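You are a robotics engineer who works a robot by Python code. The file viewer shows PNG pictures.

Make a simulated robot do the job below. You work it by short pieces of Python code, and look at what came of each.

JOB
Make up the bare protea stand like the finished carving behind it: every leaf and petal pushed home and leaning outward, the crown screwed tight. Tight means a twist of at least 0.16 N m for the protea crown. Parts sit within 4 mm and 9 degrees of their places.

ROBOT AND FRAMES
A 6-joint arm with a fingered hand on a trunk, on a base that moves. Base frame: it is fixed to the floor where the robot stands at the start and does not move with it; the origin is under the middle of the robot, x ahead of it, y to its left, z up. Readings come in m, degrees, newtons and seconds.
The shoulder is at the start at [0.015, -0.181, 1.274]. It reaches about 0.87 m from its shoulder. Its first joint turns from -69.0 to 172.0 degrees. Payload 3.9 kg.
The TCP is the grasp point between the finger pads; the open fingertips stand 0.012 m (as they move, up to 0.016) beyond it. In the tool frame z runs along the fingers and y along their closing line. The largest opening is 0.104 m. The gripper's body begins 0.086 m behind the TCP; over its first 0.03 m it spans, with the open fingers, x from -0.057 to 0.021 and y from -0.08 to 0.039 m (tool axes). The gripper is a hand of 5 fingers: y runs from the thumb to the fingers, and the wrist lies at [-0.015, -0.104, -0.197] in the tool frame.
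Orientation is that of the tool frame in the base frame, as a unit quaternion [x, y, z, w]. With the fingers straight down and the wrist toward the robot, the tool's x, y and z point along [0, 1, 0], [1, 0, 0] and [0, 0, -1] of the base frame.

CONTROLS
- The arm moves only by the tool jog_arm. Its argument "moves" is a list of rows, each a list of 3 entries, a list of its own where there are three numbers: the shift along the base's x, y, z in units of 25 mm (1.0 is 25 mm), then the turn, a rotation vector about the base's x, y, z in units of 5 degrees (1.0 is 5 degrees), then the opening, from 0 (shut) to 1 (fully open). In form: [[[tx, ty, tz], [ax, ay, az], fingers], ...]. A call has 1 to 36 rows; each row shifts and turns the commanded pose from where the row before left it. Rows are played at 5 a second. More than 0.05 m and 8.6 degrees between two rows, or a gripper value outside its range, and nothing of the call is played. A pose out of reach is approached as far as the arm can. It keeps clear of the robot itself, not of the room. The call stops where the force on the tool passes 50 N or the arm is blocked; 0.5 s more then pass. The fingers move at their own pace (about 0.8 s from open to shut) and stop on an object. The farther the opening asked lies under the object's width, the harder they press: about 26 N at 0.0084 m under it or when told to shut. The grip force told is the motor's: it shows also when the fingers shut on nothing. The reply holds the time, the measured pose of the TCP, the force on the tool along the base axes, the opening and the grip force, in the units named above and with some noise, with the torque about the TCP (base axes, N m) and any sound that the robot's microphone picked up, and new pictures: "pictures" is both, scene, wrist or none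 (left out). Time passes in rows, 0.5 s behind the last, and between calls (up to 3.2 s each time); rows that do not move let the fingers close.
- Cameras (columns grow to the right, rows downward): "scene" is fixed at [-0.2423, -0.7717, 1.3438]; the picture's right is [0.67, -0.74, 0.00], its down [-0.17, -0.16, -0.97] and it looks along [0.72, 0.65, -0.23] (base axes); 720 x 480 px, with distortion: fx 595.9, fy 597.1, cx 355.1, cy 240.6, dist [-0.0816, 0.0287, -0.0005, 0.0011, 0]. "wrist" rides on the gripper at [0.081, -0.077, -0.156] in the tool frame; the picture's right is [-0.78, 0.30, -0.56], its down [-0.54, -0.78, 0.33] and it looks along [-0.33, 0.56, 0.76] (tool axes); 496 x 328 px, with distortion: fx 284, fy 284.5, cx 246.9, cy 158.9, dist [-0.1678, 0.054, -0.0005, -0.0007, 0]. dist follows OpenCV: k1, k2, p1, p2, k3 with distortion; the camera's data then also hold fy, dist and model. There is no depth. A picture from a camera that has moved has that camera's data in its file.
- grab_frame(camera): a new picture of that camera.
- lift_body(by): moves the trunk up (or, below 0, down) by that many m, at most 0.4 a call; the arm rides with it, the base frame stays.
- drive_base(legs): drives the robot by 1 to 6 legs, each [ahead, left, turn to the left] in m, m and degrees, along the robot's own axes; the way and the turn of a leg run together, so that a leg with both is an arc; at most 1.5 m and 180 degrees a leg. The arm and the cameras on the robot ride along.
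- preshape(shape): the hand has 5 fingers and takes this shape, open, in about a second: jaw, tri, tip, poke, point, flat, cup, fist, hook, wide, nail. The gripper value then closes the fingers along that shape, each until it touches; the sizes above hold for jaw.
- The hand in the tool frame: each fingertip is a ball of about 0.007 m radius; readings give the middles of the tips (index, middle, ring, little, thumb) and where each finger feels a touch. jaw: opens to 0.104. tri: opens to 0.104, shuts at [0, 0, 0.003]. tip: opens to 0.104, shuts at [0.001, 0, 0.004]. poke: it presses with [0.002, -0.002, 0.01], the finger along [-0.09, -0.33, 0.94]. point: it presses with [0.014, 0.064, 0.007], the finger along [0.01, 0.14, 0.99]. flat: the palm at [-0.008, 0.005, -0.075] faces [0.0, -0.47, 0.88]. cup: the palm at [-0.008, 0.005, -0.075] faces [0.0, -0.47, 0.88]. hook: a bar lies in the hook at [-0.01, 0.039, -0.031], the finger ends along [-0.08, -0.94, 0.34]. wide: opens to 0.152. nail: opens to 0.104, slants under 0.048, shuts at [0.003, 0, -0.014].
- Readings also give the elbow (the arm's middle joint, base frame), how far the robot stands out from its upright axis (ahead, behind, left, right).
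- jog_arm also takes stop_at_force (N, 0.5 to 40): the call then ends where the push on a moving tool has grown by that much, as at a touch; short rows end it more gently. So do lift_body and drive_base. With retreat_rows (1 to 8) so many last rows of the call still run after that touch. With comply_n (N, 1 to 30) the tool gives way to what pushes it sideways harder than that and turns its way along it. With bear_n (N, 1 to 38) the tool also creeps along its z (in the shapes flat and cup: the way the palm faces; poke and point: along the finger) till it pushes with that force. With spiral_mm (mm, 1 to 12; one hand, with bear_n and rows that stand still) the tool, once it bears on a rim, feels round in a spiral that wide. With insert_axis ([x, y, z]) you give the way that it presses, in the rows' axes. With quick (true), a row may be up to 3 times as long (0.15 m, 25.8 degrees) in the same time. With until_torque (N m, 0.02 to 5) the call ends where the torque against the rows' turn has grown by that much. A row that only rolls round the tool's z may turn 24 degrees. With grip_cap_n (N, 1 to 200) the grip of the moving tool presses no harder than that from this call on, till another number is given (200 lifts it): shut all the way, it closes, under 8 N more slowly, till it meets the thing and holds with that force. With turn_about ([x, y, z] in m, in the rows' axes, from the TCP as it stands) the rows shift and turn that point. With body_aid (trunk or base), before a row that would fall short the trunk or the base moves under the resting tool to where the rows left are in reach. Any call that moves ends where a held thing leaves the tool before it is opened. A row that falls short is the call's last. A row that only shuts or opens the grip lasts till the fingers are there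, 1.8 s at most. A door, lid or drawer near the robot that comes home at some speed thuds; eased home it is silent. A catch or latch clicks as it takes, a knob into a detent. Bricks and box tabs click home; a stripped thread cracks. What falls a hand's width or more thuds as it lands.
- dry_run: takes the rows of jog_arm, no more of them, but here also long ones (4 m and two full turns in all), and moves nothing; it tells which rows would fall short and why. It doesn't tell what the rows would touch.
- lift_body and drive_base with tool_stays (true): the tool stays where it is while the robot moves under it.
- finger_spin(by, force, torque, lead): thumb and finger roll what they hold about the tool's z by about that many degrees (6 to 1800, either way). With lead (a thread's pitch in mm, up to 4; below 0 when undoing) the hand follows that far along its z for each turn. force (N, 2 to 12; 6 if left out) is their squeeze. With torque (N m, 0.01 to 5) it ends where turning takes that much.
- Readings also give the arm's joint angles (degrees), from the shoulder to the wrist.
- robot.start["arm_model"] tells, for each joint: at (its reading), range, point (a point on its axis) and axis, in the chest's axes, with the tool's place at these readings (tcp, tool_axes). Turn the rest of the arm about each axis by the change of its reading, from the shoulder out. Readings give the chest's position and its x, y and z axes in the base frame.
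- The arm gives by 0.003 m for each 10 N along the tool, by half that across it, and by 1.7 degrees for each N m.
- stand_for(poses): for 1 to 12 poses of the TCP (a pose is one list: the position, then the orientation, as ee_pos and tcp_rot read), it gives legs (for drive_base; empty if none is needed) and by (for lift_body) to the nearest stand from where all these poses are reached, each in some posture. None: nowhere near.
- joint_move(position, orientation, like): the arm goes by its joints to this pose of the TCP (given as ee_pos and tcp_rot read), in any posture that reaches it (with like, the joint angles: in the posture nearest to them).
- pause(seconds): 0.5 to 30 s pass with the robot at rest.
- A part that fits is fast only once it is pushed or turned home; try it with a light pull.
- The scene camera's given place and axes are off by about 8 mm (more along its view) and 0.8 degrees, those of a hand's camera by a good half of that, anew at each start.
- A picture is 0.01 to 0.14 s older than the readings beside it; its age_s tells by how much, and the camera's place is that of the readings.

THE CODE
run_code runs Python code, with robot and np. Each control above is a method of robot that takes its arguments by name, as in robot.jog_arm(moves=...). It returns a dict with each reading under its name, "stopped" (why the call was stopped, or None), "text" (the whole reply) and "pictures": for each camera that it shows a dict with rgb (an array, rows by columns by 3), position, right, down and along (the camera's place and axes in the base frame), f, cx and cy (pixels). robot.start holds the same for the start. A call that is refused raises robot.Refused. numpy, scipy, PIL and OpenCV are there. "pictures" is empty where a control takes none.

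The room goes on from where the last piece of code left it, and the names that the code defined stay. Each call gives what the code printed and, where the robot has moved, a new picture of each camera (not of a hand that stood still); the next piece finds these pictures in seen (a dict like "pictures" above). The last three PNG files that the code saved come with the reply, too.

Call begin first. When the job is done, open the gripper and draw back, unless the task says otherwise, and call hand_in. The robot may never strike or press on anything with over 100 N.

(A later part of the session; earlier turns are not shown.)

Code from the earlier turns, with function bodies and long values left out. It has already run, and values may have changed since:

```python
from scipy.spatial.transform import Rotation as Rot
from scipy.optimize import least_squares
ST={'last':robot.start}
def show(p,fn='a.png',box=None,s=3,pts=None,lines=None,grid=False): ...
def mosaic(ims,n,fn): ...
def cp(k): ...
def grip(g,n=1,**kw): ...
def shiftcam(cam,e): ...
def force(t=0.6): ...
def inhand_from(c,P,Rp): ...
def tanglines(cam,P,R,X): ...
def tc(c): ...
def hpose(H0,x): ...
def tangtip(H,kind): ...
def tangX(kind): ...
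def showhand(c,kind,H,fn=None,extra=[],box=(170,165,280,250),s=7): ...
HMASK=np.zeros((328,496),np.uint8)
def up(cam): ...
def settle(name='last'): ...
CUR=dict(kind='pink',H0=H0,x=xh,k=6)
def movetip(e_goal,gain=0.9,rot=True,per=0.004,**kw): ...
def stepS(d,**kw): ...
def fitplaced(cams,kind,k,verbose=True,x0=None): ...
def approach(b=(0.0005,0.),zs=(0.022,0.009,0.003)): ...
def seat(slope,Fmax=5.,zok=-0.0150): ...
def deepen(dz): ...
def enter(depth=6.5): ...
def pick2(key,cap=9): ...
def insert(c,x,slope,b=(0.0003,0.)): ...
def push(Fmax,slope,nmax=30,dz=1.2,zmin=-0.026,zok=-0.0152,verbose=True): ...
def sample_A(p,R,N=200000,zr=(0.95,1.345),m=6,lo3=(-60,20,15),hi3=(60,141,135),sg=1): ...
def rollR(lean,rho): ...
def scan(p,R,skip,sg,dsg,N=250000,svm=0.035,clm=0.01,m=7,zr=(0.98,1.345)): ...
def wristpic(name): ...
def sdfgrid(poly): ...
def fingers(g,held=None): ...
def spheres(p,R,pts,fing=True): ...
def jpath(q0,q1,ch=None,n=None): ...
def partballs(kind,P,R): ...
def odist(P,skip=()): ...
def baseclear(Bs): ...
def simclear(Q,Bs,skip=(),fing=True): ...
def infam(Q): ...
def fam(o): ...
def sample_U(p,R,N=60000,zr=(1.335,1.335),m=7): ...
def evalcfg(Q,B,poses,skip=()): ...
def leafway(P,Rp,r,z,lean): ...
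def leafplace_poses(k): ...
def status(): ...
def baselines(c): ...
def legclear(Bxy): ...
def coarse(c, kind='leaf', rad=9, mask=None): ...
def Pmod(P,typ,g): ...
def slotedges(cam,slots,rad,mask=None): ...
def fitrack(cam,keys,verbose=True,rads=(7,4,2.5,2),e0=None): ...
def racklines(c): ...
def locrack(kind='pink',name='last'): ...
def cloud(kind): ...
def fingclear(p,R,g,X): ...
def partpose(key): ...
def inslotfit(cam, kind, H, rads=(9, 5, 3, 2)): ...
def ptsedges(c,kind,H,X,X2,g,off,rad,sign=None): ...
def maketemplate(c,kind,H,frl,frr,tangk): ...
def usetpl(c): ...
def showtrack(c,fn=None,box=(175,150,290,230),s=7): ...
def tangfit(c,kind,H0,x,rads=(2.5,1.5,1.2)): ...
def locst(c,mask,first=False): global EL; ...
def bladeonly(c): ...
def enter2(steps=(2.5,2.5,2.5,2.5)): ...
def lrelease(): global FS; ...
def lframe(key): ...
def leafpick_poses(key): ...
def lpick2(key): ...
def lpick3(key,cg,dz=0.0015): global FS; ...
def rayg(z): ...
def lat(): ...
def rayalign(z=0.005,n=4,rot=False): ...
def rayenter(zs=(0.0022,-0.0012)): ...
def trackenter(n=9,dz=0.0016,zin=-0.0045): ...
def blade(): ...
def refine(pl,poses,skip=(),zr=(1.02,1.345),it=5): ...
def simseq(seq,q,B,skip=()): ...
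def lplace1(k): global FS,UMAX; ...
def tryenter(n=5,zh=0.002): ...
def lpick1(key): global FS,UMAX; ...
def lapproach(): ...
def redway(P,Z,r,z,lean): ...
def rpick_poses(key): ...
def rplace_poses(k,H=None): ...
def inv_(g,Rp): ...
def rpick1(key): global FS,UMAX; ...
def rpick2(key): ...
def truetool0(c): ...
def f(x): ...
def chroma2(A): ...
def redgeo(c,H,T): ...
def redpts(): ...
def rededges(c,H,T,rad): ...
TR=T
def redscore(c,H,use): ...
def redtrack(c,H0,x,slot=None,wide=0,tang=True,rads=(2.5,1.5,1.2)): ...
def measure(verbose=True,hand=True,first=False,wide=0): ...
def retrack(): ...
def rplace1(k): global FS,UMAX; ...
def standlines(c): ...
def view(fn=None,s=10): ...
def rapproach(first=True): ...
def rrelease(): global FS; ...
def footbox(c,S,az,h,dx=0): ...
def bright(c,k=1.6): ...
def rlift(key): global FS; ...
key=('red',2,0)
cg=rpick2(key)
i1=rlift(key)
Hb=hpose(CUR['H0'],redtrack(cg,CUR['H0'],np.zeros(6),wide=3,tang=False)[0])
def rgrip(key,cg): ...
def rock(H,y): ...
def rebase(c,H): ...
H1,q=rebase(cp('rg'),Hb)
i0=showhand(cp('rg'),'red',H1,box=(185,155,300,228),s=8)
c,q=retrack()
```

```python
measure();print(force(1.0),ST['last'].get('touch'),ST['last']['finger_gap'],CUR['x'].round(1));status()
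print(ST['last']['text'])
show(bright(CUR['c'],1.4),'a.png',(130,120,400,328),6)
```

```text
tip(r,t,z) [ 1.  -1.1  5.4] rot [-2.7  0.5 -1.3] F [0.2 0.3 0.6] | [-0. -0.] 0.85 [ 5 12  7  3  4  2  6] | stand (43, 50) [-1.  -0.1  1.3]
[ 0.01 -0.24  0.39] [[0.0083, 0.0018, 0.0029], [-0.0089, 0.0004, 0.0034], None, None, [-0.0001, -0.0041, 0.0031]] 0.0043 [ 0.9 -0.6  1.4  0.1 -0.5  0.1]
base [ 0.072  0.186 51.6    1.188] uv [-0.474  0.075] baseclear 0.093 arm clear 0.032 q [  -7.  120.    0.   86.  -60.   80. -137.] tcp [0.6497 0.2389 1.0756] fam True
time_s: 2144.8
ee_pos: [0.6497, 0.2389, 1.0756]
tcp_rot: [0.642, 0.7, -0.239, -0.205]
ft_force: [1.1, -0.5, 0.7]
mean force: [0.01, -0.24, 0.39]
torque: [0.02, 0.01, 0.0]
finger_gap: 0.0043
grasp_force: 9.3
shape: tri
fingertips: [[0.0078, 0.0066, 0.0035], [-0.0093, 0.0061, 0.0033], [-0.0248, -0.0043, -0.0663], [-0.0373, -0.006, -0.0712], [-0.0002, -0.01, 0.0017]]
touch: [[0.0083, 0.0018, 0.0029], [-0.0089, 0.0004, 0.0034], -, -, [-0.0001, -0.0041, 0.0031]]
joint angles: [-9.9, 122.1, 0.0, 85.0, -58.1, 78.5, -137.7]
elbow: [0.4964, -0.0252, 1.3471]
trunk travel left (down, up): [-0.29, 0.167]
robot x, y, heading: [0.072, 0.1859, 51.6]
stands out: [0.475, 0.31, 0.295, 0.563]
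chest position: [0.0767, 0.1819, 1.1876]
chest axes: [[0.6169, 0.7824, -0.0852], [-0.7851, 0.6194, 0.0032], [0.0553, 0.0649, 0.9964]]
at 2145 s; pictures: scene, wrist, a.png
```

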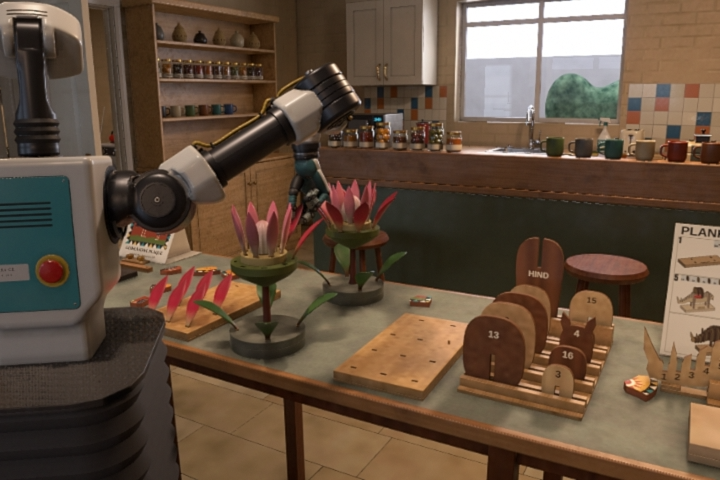

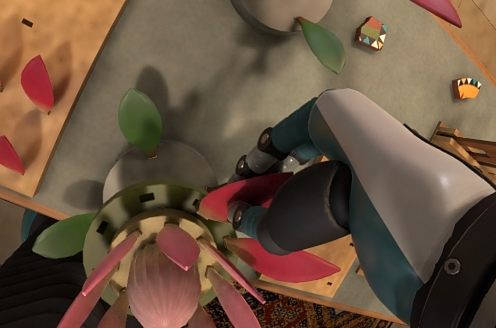

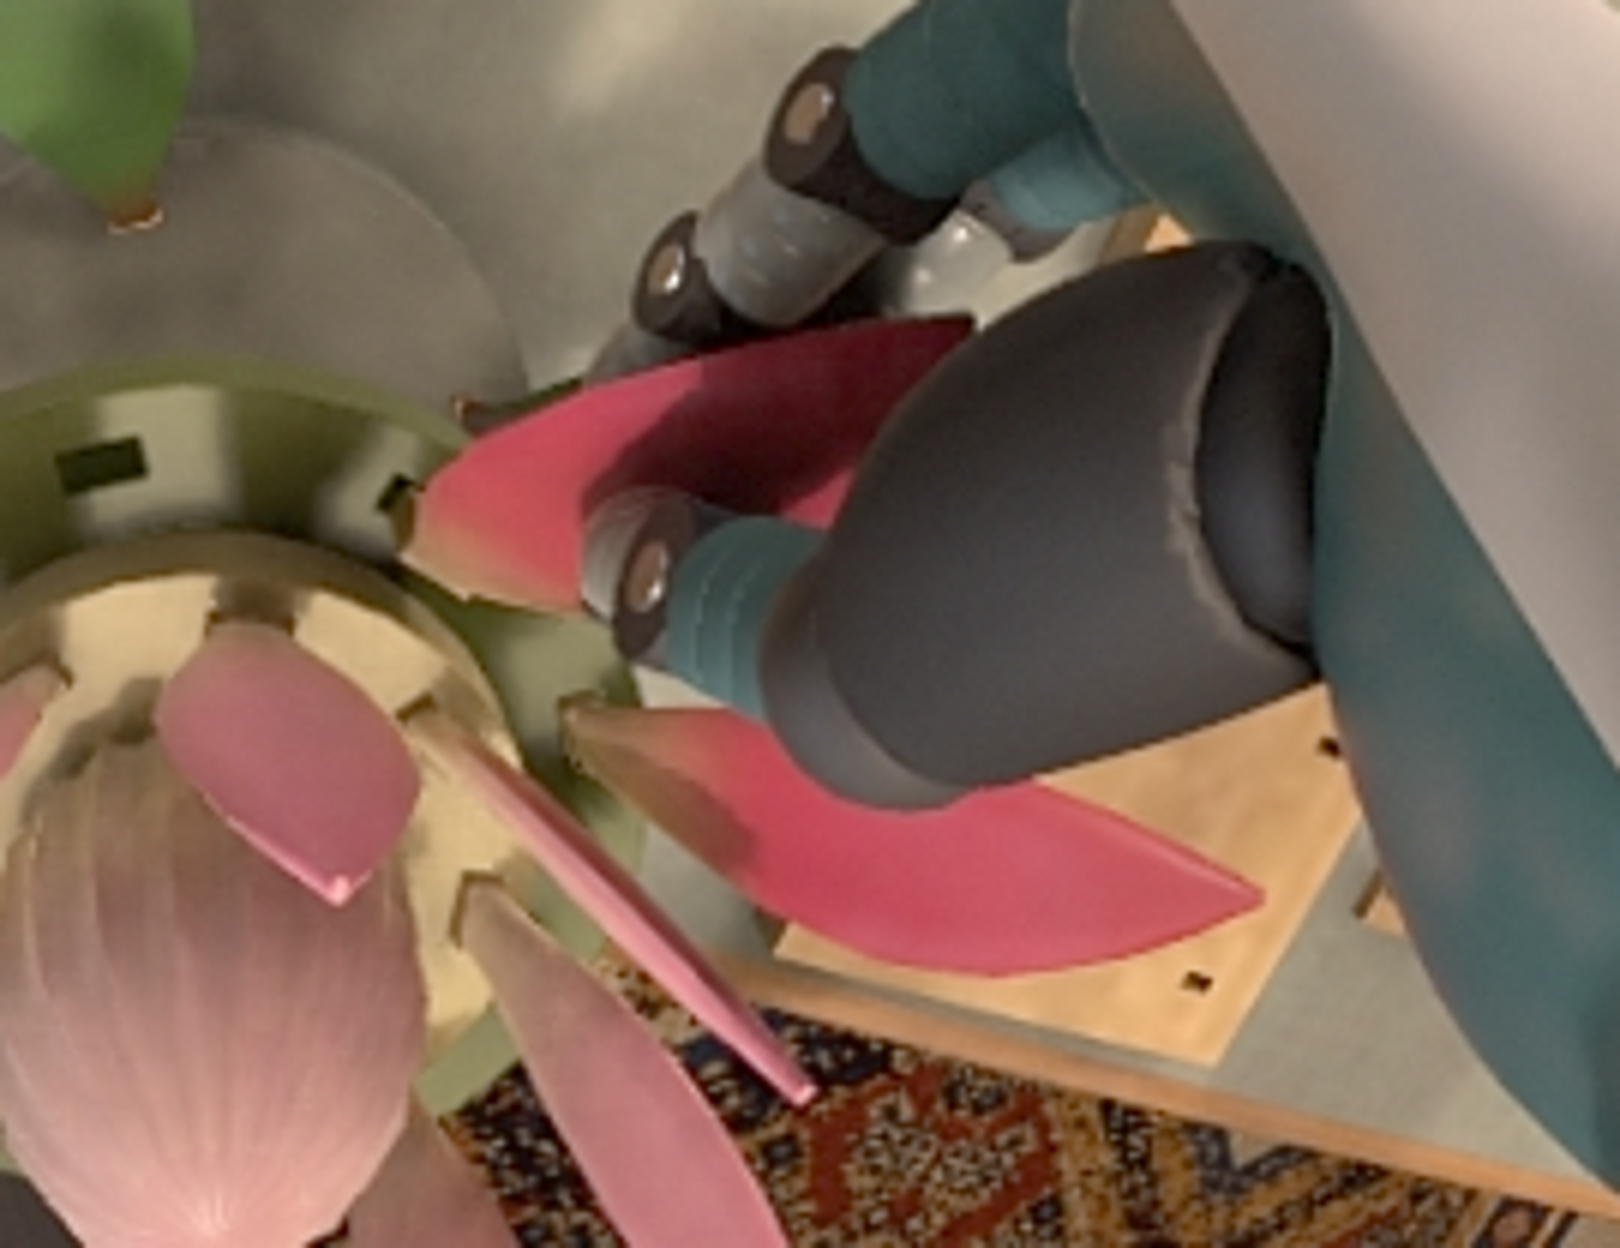

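```python
def square():
    for i in range(2):
        if np.abs(CUR['rv']).max()<1.6: break
        r=movetip(rayg(0.005),rot=True,stop_at_force=2);assert not r['stopped'];measure()
square();ok=tryenter(3);print(ok)
if ok: ok=seat(0.45,4.5,zok=-0.014);print(ok,CUR['rv'].round(1))
```

```text
tip(r,t,z) [2.1 1.6 5.1] rot [ 0.1 -0.9 -0.1] F [-0.3  0.   0. ] | [0.2 0.8] 0.83 [ 6 12  7  1  4  2  6] | stand (45, 53) [-0.8  0.   1.6]
 tip(r,t,z) [1.2 0.8 0.2] rot [ 0.  -1.2 -0.2] F [0.2 0.2 0. ] | [-0.1  0.4] 0.87 [ 6 12  7  3  4  2  6] | stand (42, 54) [-1.5  0.4  1.4]
 tip(r,t,z) [1.3 0.3 2.6] rot [-0.1 -1.2 -0.1] F [ 0.  -0.  -0.1] | [-0.1 -0.1] 0.83 [ 6 12  7  1  4  2  6] | stand (44, 54) [-1.3  1.4  1.6]
 tip(r,t,z) [1.1 0.5 2.2] rot [-0.1 -1.7  0.1] F [ 0.  -0.1  0.1] | [-0.3  0.8] 0.85 [ 6 12  7  2  4  2  6] | stand (47, 55) [-1.1  0.9  1.5]
 tip(r,t,z) [ 1.1  0.8 -3.2] rot [ 0.8 -1.9  0.8] F [ 0.1 -0.1 -0.2] | [0.3 0.5] 1.00 [ 6 12  7  0  0  2  6] | stand (45, 53) [-1.6  0.6  1.5]
  try 0 
 tip(r,t,z) [ 1.1  0.5 -7.7] rot [ 0.6 -2.   0.6] F [ 0.3 -0.1 -0.2] | [-0.4  0.3] 0.94 [ 6 11  7  0  0  1  6] | stand (41, 50) [-1.9  1.   1.7]
True
[[  1.1   1.3   1.5   1.1   0.9   0.9]
 [  0.5   0.5   0.7   0.4   0.6   0.5]
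 [ -8.8  -9.4 -10.9 -11.6 -11.5 -11.7]
 [ -0.    0.3   0.5   0.4   1.2   2.3]
 [ -0.2  -0.2  -0.4   0.1   0.2   0.7]
 [  0.3  -0.1  -0.    0.8   2.6   4.8]]
  seat F 4.8 z -11.7
False [ 0.3 -1.   0.1]
at 2160 s; pictures: scene, wrist, b.png, a.png
```

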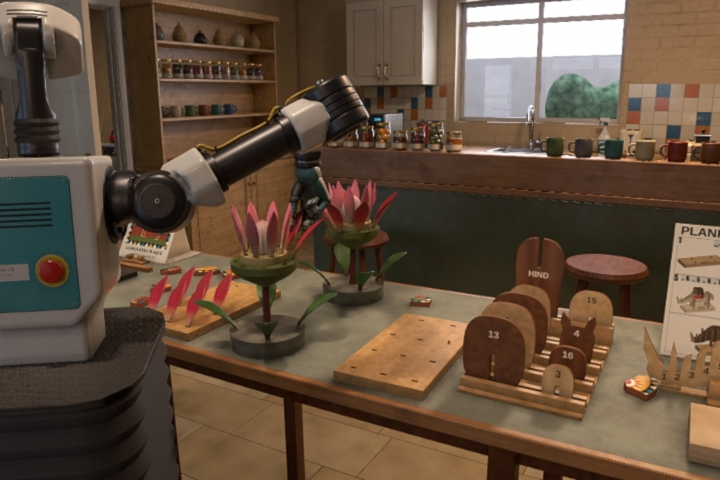

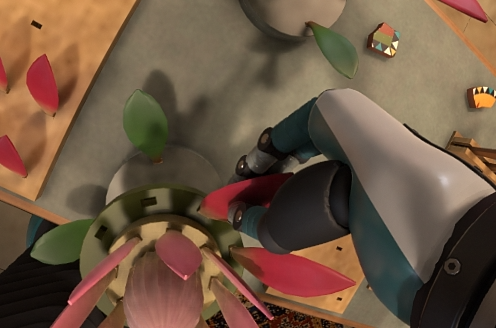

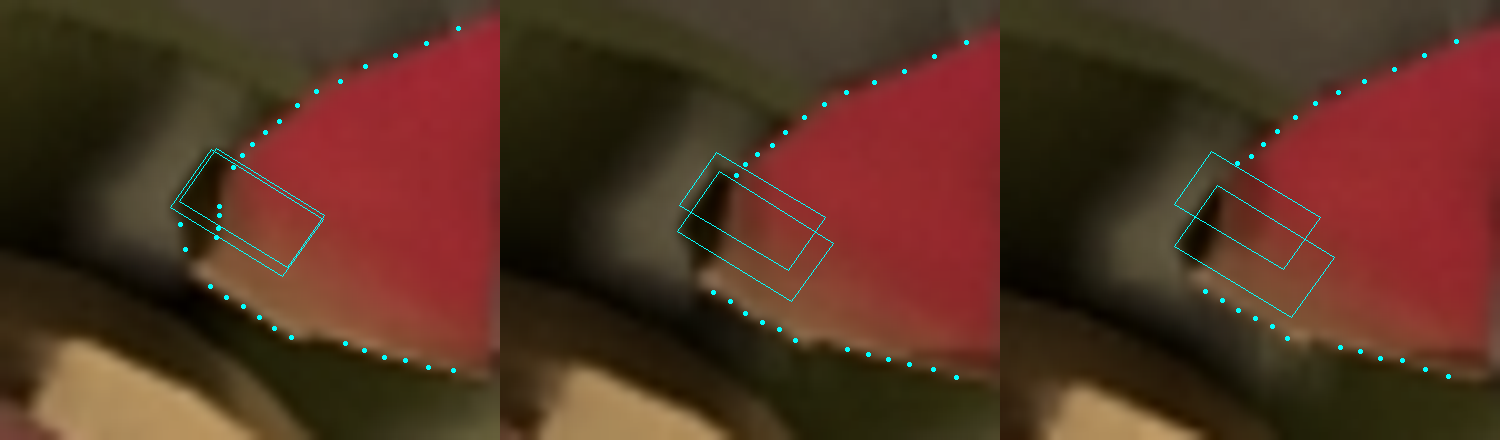

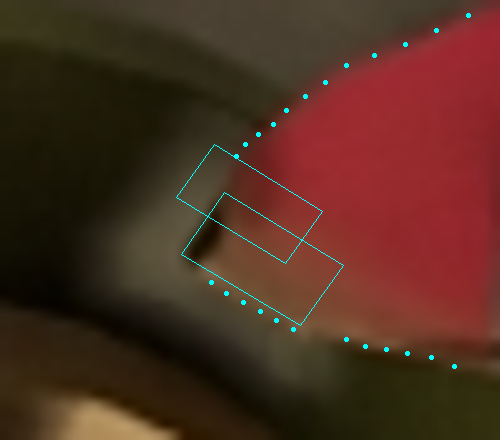

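```python
def wiggle(F=4.5,seq=((0.7,0),(0.45,-0.2),(0.2,0),(0.45,0.2),(0.45,0))):
    log=[]
    for sr,st in seq:
        for i in range(3):
            f=CUR['f'];er=np.array([f[0]-sr*F,f[1]-st*F,f[2]-F])
            if np.abs(er).max()<0.55: break
            stepS([np.clip(er[0]*0.45,-1,1),np.clip(er[1]*0.4,-.8,.8),np.clip(er[2]*0.3,-1.2,1)],per=0.0007,stop_at_force=6);measure(hand=False,verbose=False)
        log.append(np.r_[CUR['e']*1000,CUR['rv'],CUR['f']])
    print(np.array(log).round(1))
wiggle();view('a.png');print(ST['last'].get('touch'))
```

```text
[[  0.6   0.6 -12.3   0.1  -0.8   0.7   2.6  -0.3   5.3]
 [  0.6   0.7 -12.3  -0.   -0.7   0.6   1.9   0.    3.2]
 [  0.5   1.  -12.4   0.5   0.3   0.5   2.1   0.2   4.6]
 [  0.6   0.8 -12.6   0.8   0.1   0.4   1.8   0.5   4.9]
 [  0.6   0.8 -12.6   0.8   0.1   0.4   1.8   0.5   4.9]]
[[0.0085, 0.0026, 0.0025], [-0.0083, 0.0021, 0.003], None, None, [0.0002, -0.0035, 0.0033]]
at 2172 s; pictures: scene, wrist, a.png
```

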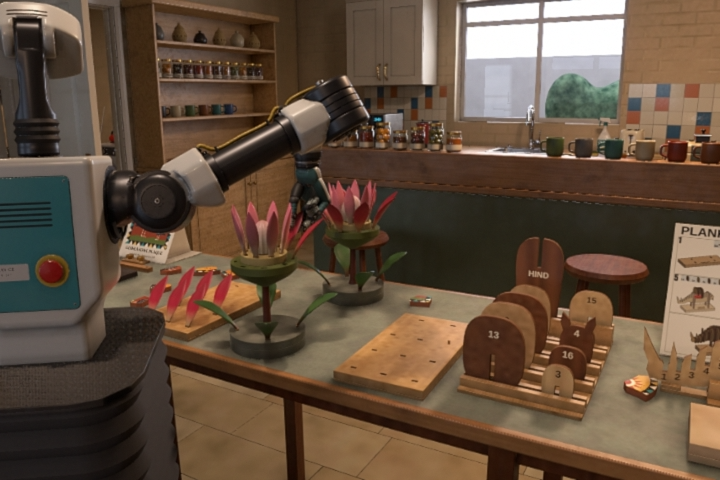

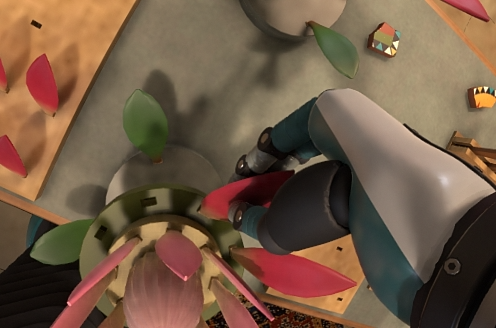

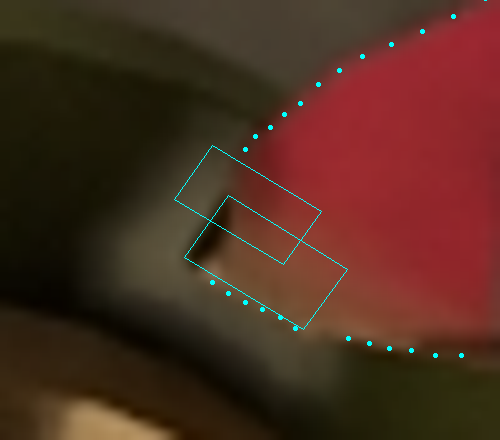

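```python
print(rrelease());status()
c=locst(settle(),HMASK);fitplaced([c],'red',6,x0=[0,0,0,0,2,0]);fitplaced([c],'red',7,x0=[0,0,0,0,2,0])
```

```text
red 7 offset mm/deg [ 3.7 -0.2  3.6 -0.6  1.2 -0.7] [72, 81, 80] med 0.21
True
base [ 0.072  0.186 51.6    1.188] uv [-0.474  0.075] baseclear 0.093 arm clear 0.093 q [  -3.  126.    0.   79.  -57.   82. -143.] tcp [0.6803 0.2408 1.1503] fam True
red 6 offset mm/deg [ 1.   0.2 -1.4  2.1  3.  -2.1] [33] med 0.12
red 7 offset mm/deg [ 4.3  0.3  5.2 -0.7  0.7 -0.8] [81] med 0.19
at 2184 s; pictures: scene, wrist, c.png
```

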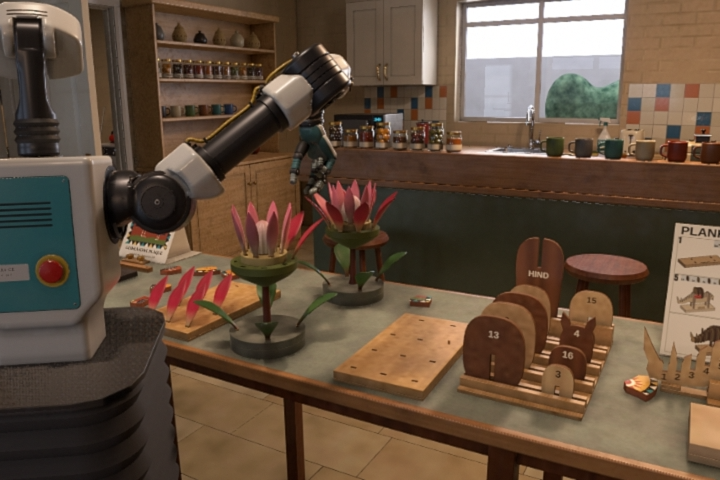

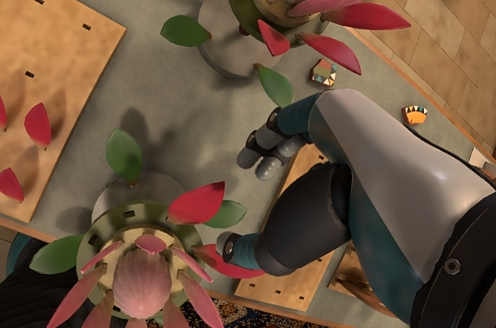

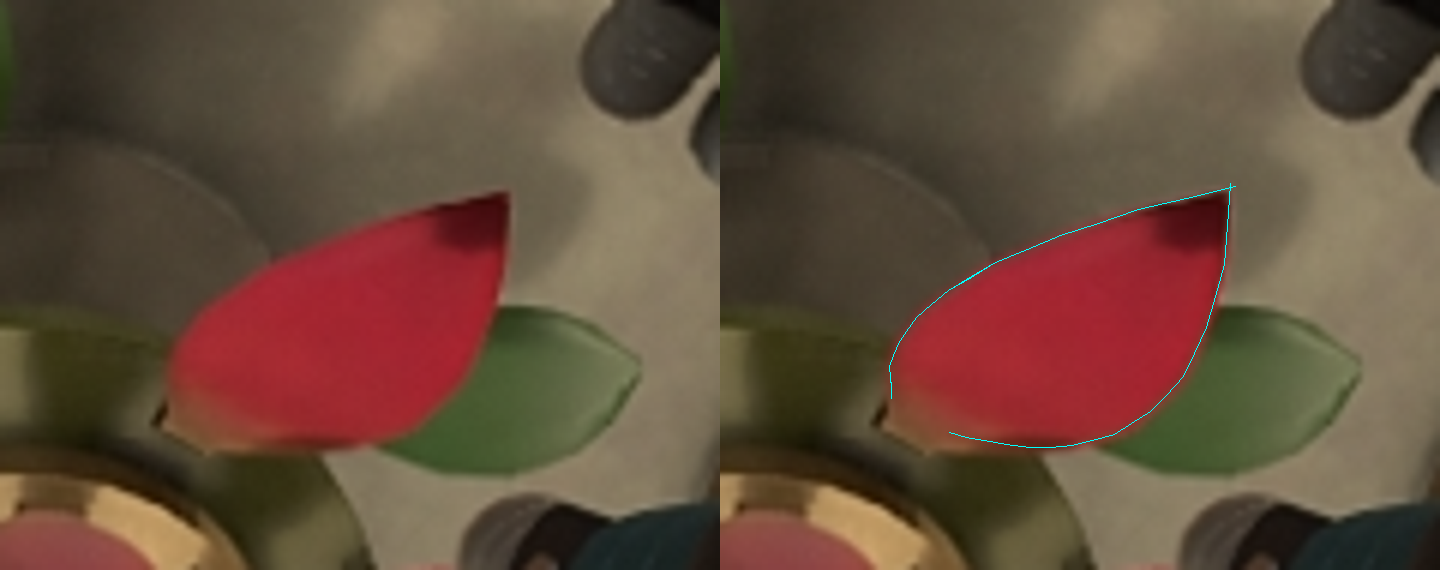

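```python
def rpick(key):
    pl=rpick1(key);status();cg=rpick2(key);i0=rgrip(key,cg);i1=rlift(key);mosaic([i0,i1],2,'b.png');print((tangtip(hpose(CUR['H0'],CUR['x']),'red')*1000).round(1))
key=('red',1,2);pl=rpick1(key);status();cg=rpick2(key)
```

```text
sc48 [ -41.  124.    0.   87.  -55.   45. -121.] [ 0.08  0.14 73.84  1.2 ] m23 sv0.076 cl0.043
route clearance 0.049 [('lift', 1.2), ('turn', 73.84), ('xy', [0.08, 0.14]), ('lift', 1.2)]
  left over [ 0.0024 -0.0041  0.0017] 0.7
t2192 p [0.618  0.4467 0.9752] F [0.5, 0.8, -0.1] T [-0.03, 0.02, -0.03] gap 0.0446 gf 0.1 J [-22.7, 120.8, 0.0, 88.3, -66.0, 59.6, -115.8] 
base [ 0.082  0.138 74.2    1.198] uv [-0.476  0.026] baseclear 0.110 arm clear 0.087 q [ -24.  122.    0.   87.  -64.   59. -117.] tcp [0.618  0.4467 0.9752] fam True
rack fit [55, 88, 83, 72, 76, 76] 48 [-4.4 -0.8  2.7] [-0.   -1.11 -0.03] med 0.37
rack fit [14, 73, 59, 75, 76, 80] 26 [-0.2 -0.3  2.5] [ 0.01 -0.31 -0.11] med 0.34
rack fit [68, 61, 74, 75, 71] 27 [-3.1  0.3  0.8] [ 0.   -0.49 -0.06] med 0.37
rack fit [67, 59, 72, 75, 54] 25 [-2.4 -0.   1.5] [-0.   -0.6  -0.07] med 0.42
   err mm [-1.3  0.6  0.7] deg [ 0.   0.2 -0.1]
rack fit [70, 62, 72, 73, 60] 25 [-1.9 -1.   1.4] [-0.01 -0.44 -0.04] med 0.39
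   err mm [ 0.5  0.5 -0.8] deg [-0.   0.2 -0. ]
rack fit [68, 61, 73, 73, 55] 25 [-1.  -0.6  3. ] [-0.   -0.41 -0.01] med 0.39
   err mm [ 0.2 -0.5 -0.1] deg [-0.   0.2 -0.1]
[0.06, -0.01, -0.04] None
at 2203 s; pictures: scene, wrist, a.png
```

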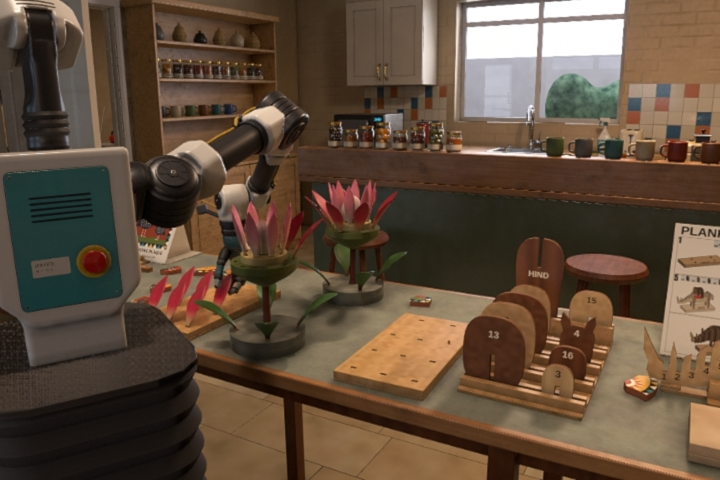

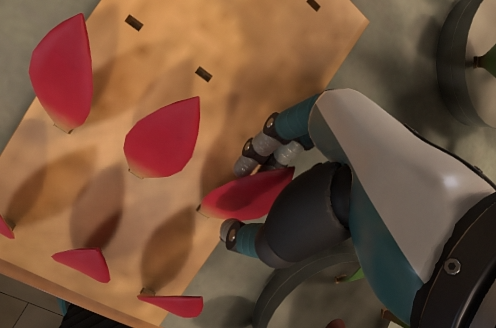

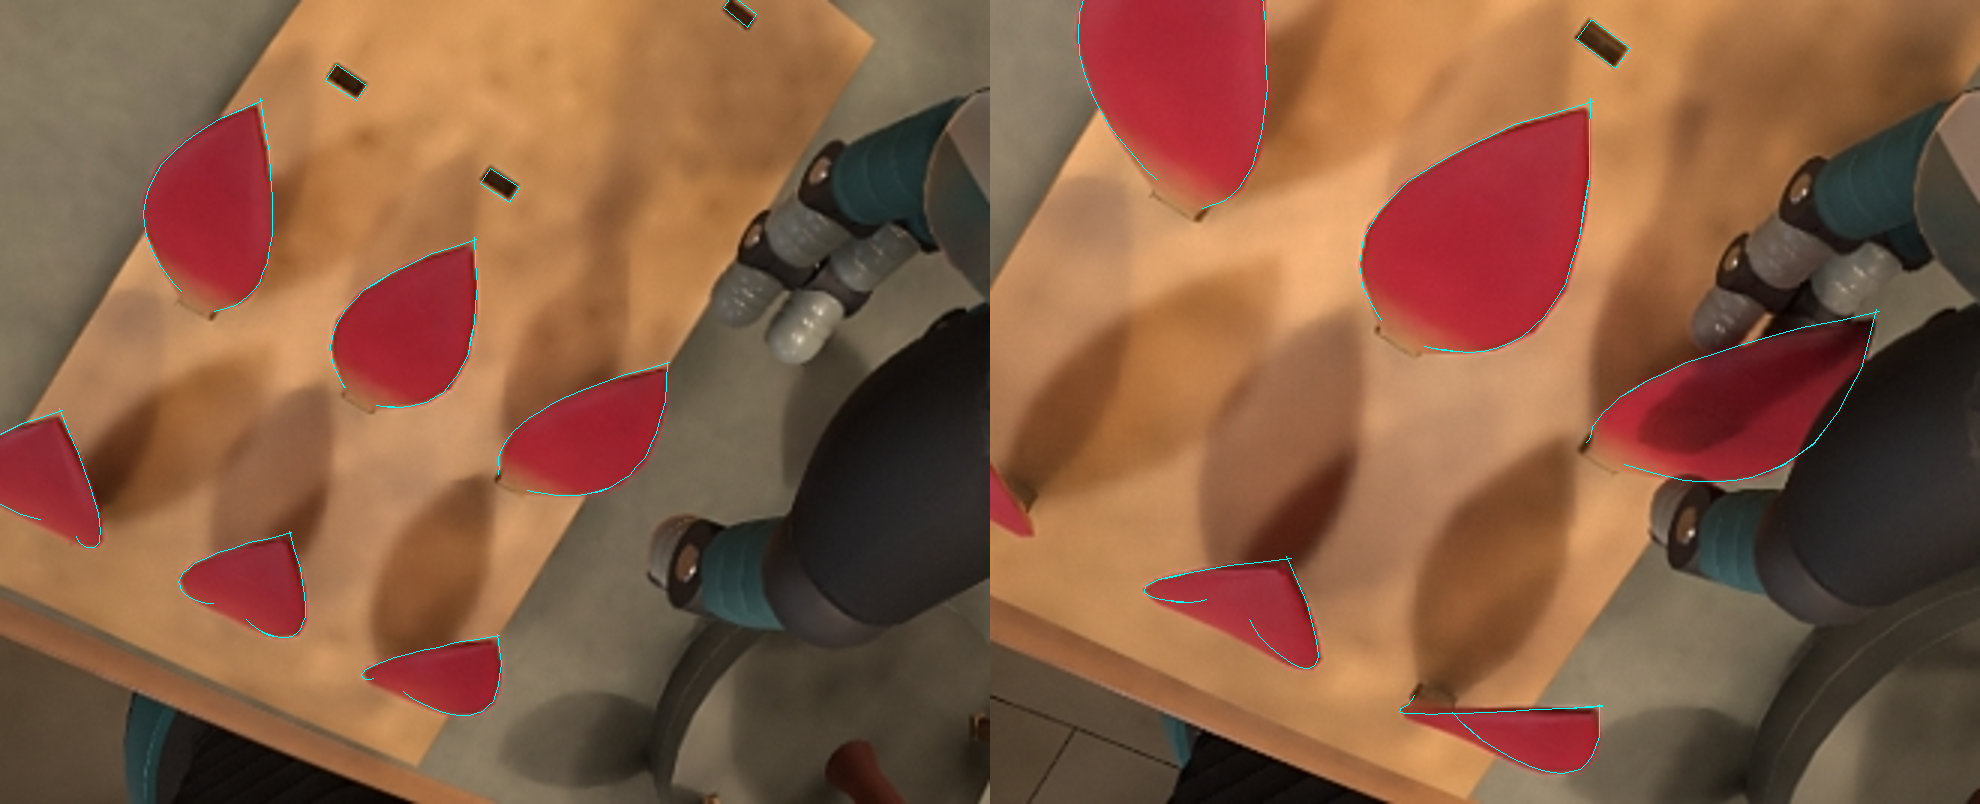

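```python
i0=rgrip(key,cg);i1=rlift(key);mosaic([i0,i1],2,'b.png');print((tangtip(hpose(CUR['H0'],CUR['x']),'red')*1000).round(1))
assert CUR['ng'].sum()>36
pl=rplace1(0);rapproach()
```

```text
before [-1.9 -1.4  1.3  0.1 -0.8  0.3] 1.0 nominal tip [-0.6 15.1 79.8]
 gap 0.0 F [0.13, 0.23, 0.09] [[0.009, 0.002, 0.0044], [-0.0083, 0.0026, 0.0042], None, None, [-0.0002, -0.0037, 0.0035]]
  rocked [18.1  0.5 -1.5] [ 0.7 -1.7  1.5 -0.4  0.1  0.1] 0.91
  retrack [ 1.   0.8 -1.   0.5  0.   0.2] 0.98 [ 6 12  7  8  4  2  6]
[-0.6 15.3 80. ]
  sc40 [-32. 120.   0.  66. -49.  69. 152.] [-0.04  0.41 43.61  1.25] m19 sv0.073 cl0.023
route clearance 0.051 [('lift', 1.25), ('xy', [-0.04, 0.41]), ('turn', 43.61), ('lift', 1.25)]
  left over [ 0.0024 -0.0037 -0.0003] 0.7
t2231 p [0.632  0.3256 1.1437] F [-0.6, -0.1, 0.4] T [0.01, 0.03, 0.01] gap 0.0 gf 8.6 J [-36.9, 130.3, 0.0, 51.6, -37.2, 79.6, 146.3] 
base [-0.048  0.408 44.2    1.251] uv [-0.536  0.319] baseclear 0.166 arm clear 0.097 q [-33. 128.   0.  54. -40.  79. 147.] tcp [0.632  0.3256 1.1437] fam True
  coarse [-1.  -0.5] 2.47
 tip(r,t,z) [28.3  0.8 71.4] rot [0.9 0.4 0.2] F [ 0.   0.1 -0.4] | [-0.2  0.2] 0.93 [ 6 12  7  7  3  2  6] | stand (57, 61) [-0.1 -0.9  1.1]
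 tip(r,t,z) [11.7  1.1 35.1] rot [ 0.5  0.1 -0. ] F [-0.1 -0.1  0.2] | [-0.2  0. ] 0.85 [ 6 12  7  2  4  2  6] | stand (45, 51) [-0.8 -0.3  0.5]
 tip(r,t,z) [ 5.   1.8 15.2] rot [-0.8  0.5 -0.9] F [-0.5 -0.2  0. ] | [-1.6 -0.2] 0.89 [ 6 12  7  4  4  2  6] | stand (44, 51) [-0.3 -1.1  1.3]
 tip(r,t,z) [1.8 1.5 5.4] rot [-0.7  0.7 -0.9] F [-0.3  0.4 -0.2] | [ 0.1 -0.1] 0.87 [ 6 12  7  4  4  2  5] | stand (44, 47) [-1.  -1.8  1.3]
at 2238 s; pictures: scene, wrist, b.png, a.png
```

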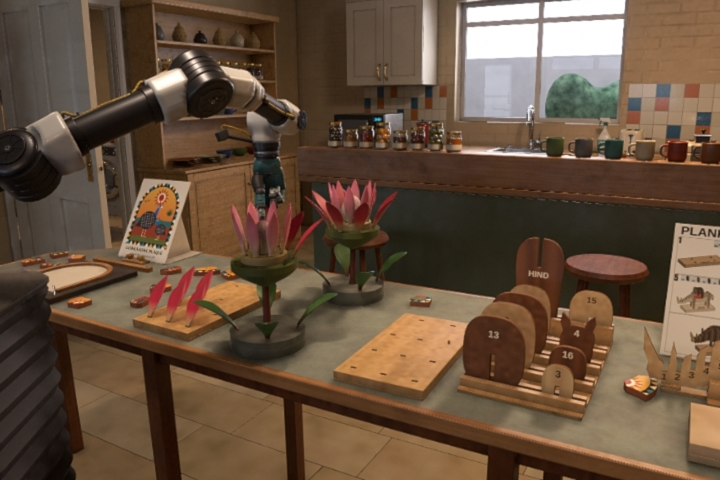

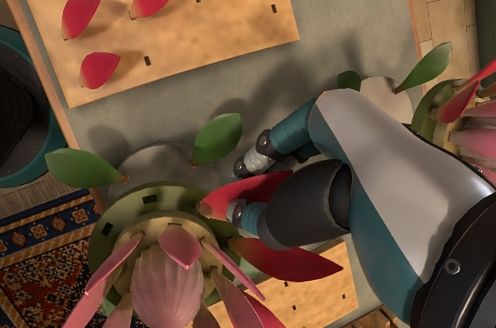

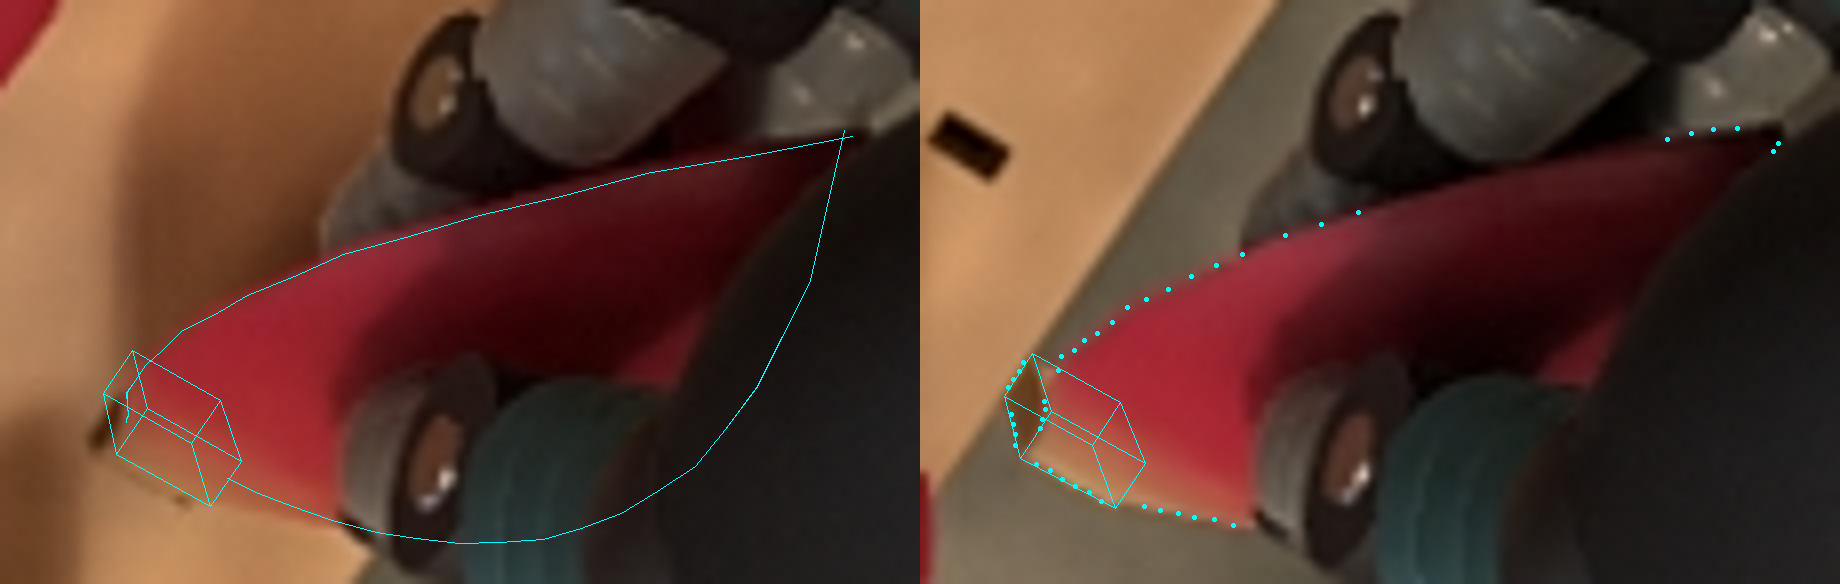

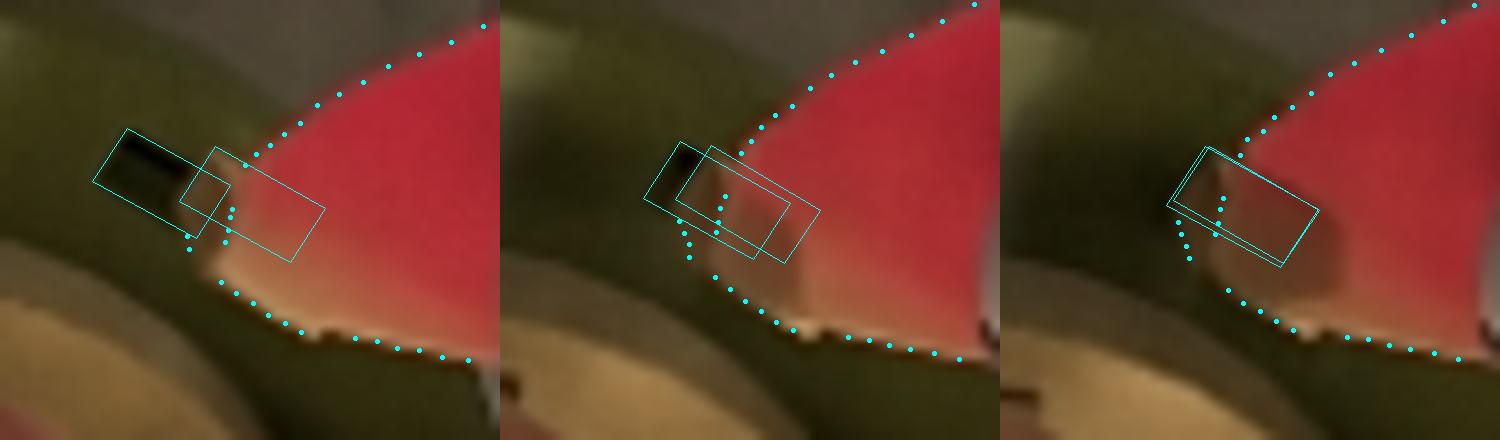

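```python
square();ok=tryenter(3);print(ok)
if ok: ok=seat(0.45,4.5,zok=-0.014);print(ok,CUR['rv'].round(1))
```

```text
tip(r,t,z) [0.5 1.  2.6] rot [-0.7  0.7 -0.9] F [-0.  -0.6 -0.1] | [-0.2 -0.1] 0.91 [ 6 12  7  5  4  2  6] | stand (40, 44) [ 0.1 -0.1  0.4]
 tip(r,t,z) [ 0.5  1.2 -2.9] rot [-0.1  0.7 -0.5] F [ 0.2 -0.  -0.1] | [ 0.6 -0.2] 0.97 [ 6 12  7  0  0  2  5] | stand (40, 42) [ 0.1 -1.3  0.3]
  try 0 
 tip(r,t,z) [ 0.8  0.3 -7.4] rot [-0.6 -0.2  0.3] F [-0.1 -0.  -0.2] | [-1.3  0.9] 0.97 [ 6 12  7  0  0  2  5] | stand (41, 46) [-0.8 -1.4  0.1]
True
[[  0.4   0.8   1.    1.1   1.    1.    0.8]
 [  0.5   0.4  -0.   -0.8  -0.8  -0.8  -0.5]
 [ -9.4 -10.3 -10.1 -12.6 -12.8 -12.9 -13.1]
 [  0.4   0.3   0.1   0.1   0.4   1.3   2. ]
 [ -0.3  -0.2  -0.   -0.3  -0.1   0.3   0.3]
 [ -0.2   0.3  -0.4  -0.    1.6   2.8   4.9]]
  seat F 4.9 z -13.1
False [-0.5 -0.2  0.6]
at 2251 s; pictures: scene, wrist, b.png, a.png
```

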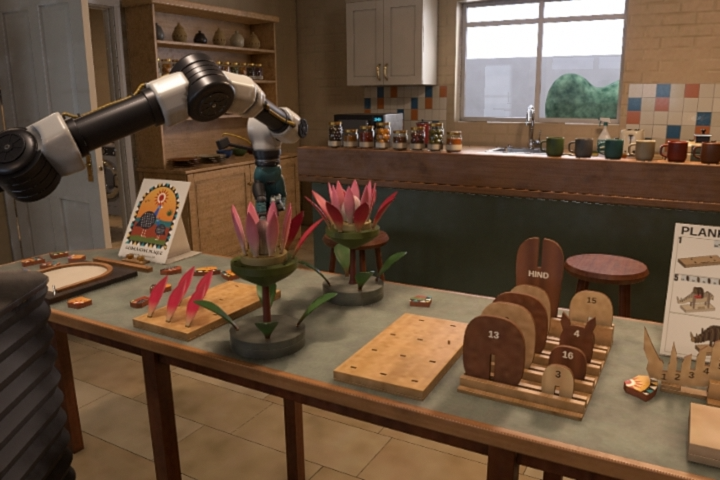

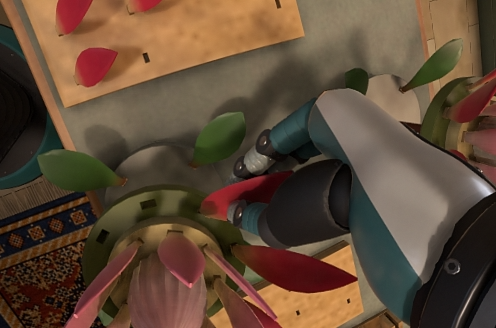

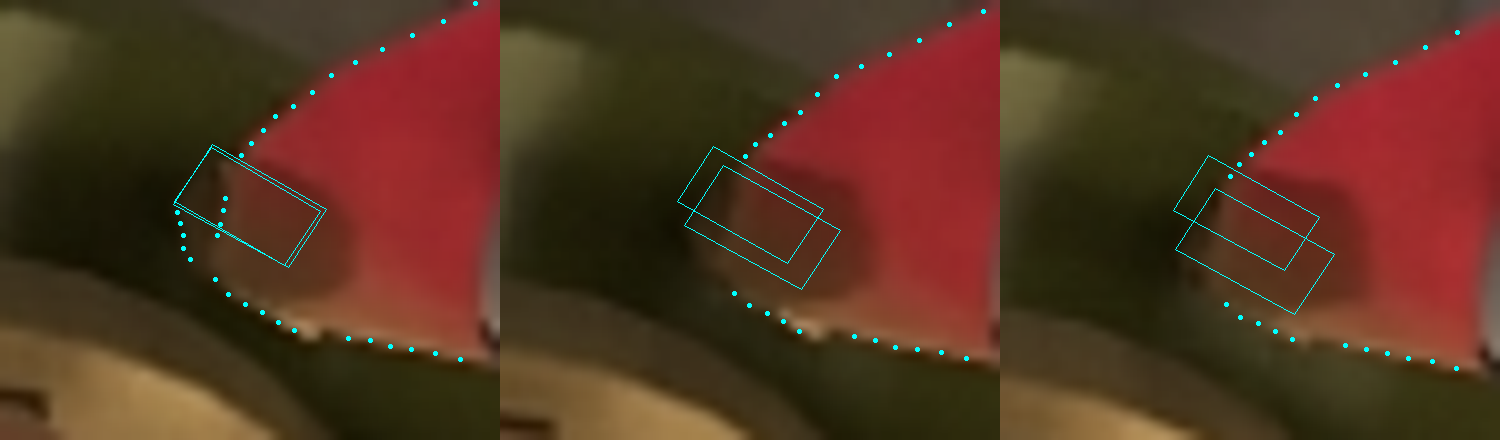

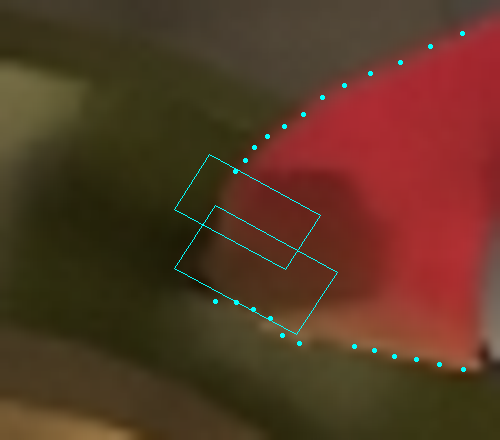

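```python
wiggle();z=CUR['e'][2];assert z<-0.012
print(rrelease());status()
```

```text
[[  1.   -1.2 -13.3  -1.1  -0.8   0.3   1.9   0.3   4.8]
 [  0.7  -0.1 -13.1  -0.7  -0.3   0.8   2.3  -0.2   4.1]
 [  0.9  -0.9 -13.2  -1.5   0.2   0.3   1.9  -0.5   4.6]
 [  0.5  -0.1 -13.3  -0.2   0.7   0.3   2.2  -0.1   5.2]
 [  0.7   0.1 -12.8  -0.3   1.   -0.    1.7   0.5   4.2]]
red 0 offset mm/deg [ 2.8 -0.4  2.7 -0.7  1.7 -1.2] [67, 73, 71] med 0.15
True
base [-0.048  0.408 44.2    1.25 ] uv [-0.536  0.319] baseclear 0.166 arm clear 0.103 q [-26. 125.   0.  59. -43.  75. 148.] tcp [0.6346 0.3293 1.1523] fam True
at 2276 s; pictures: scene, wrist, c.png
```

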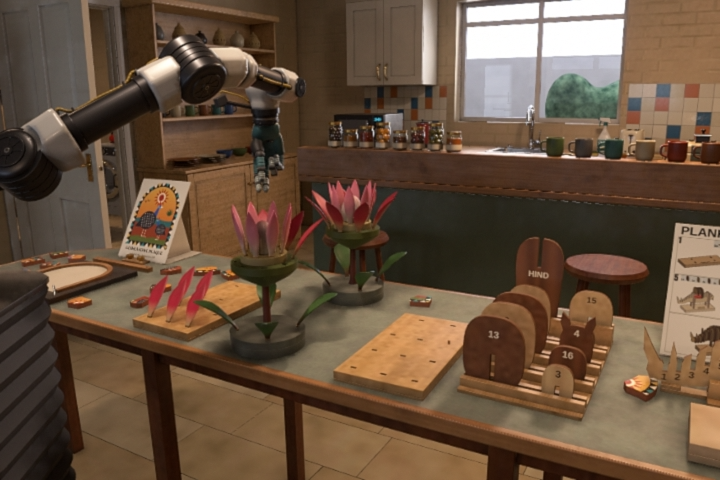

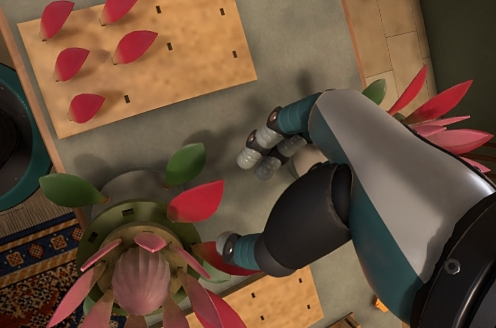

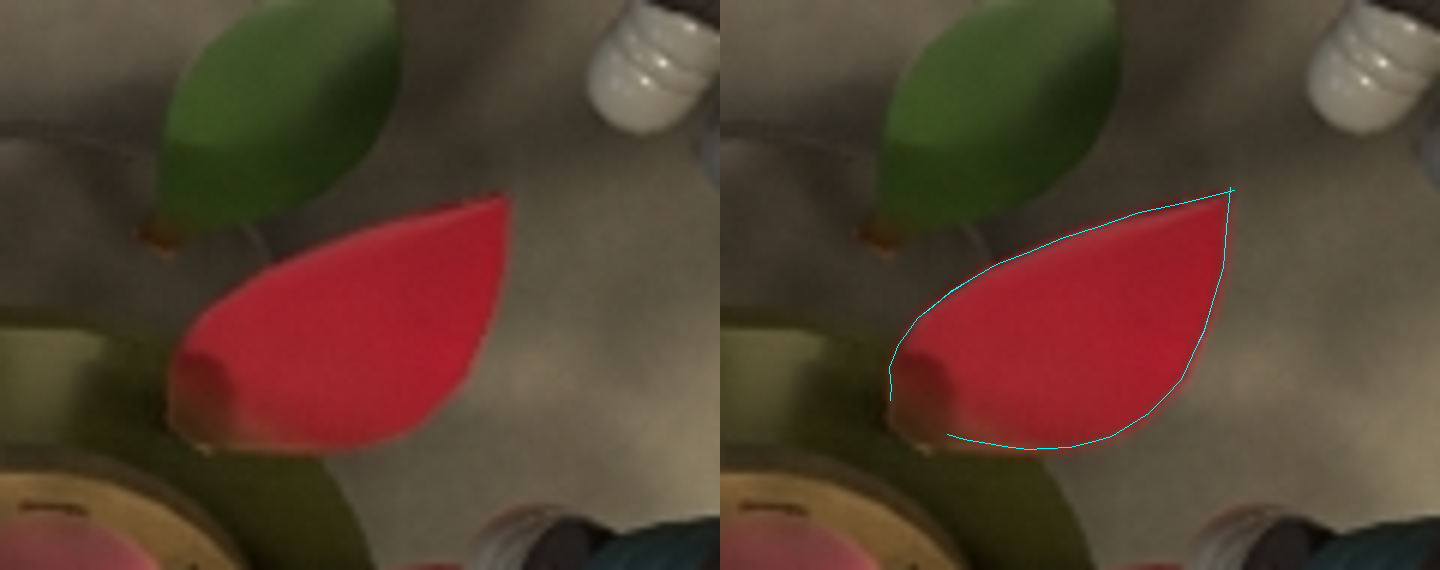

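```python
key=('red',1,1);pl=rpick1(key);status();cg=rpick2(key);assert ST['last'].get('touch') is None
i0=rgrip(key,cg);i1=rlift(key);mosaic([i0,i1],2,'b.png');print((tangtip(hpose(CUR['H0'],CUR['x']),'red')*1000).round(1))
```

```text
sc50 [ -42.  123.    0.   81.  -51.   47. -148.] [-0.03  0.41 54.27  1.2 ] m21 sv0.073 cl0.048
route clearance 0.046 [('lift', 1.25), ('xy', [-0.03, 0.41]), ('turn', 54.27), ('lift', 1.2)]
  left over [ 0.0041 -0.0107 -0.0008] 0.4
t2292 p [0.6025 0.5107 0.9763] F [-0.1, 0.5, 0.5] T [0.0, 0.01, -0.03] gap 0.0457 gf 0.0 J [-33.4, 125.7, 0.0, 76.8, -52.3, 55.3, -148.0] 
base [-0.034  0.417 54.7    1.2  ] uv [-0.521  0.325] baseclear 0.142 arm clear 0.107 q [ -27.  121.    0.   79.  -59.   58. -146.] tcp [0.6025 0.5107 0.9763] fam True
rack fit [86, 79, 72, 75, 74] 55 [-4.6 -1.5  2. ] [-0.03 -1.12  0.03] med 0.32
rack fit [74, 61, 80, 77] 45 [-5.8 -1.9  4.6] [-0.03 -1.3   0.14] med 0.44
rack fit [66, 42, 79, 66] 42 [-4.9 -0.9  3.3] [-0.05 -1.37  0.1 ] med 0.50
rack fit [68, 60, 72, 55] 30 [-4.5 -1.5  2.9] [-0.06 -1.11  0.09] med 0.49
   err mm [0.2 0.1 0.5] deg [ 0.3 -0.3 -0. ]
[0.17, 0.45, -0.12] None
 before [-1.  -0.4 -0.1  0.1 -0.4  0.2] 0.94 nominal tip [ 0.3 16.  79. ]
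 gap 0.0008 F [0.3, 0.09, 0.16] [[0.0086, 0.0042, 0.0041], [-0.0083, 0.0032, 0.0043], None, None, [-0.0001, -0.0033, 0.0029]]
  rocked [20.1  0.  -0.5] [ 0.  -0.3  0.4 -0.1 -0.1  0.1] 0.88
  retrack [-0.1  0.8  0.7  0.5 -0.3  0.2] 1.0 [ 6 12  7  9  4  2  6]
[ 1.1 16.5 79.1]
at 2311 s; pictures: scene, wrist, a.png, b.png
```

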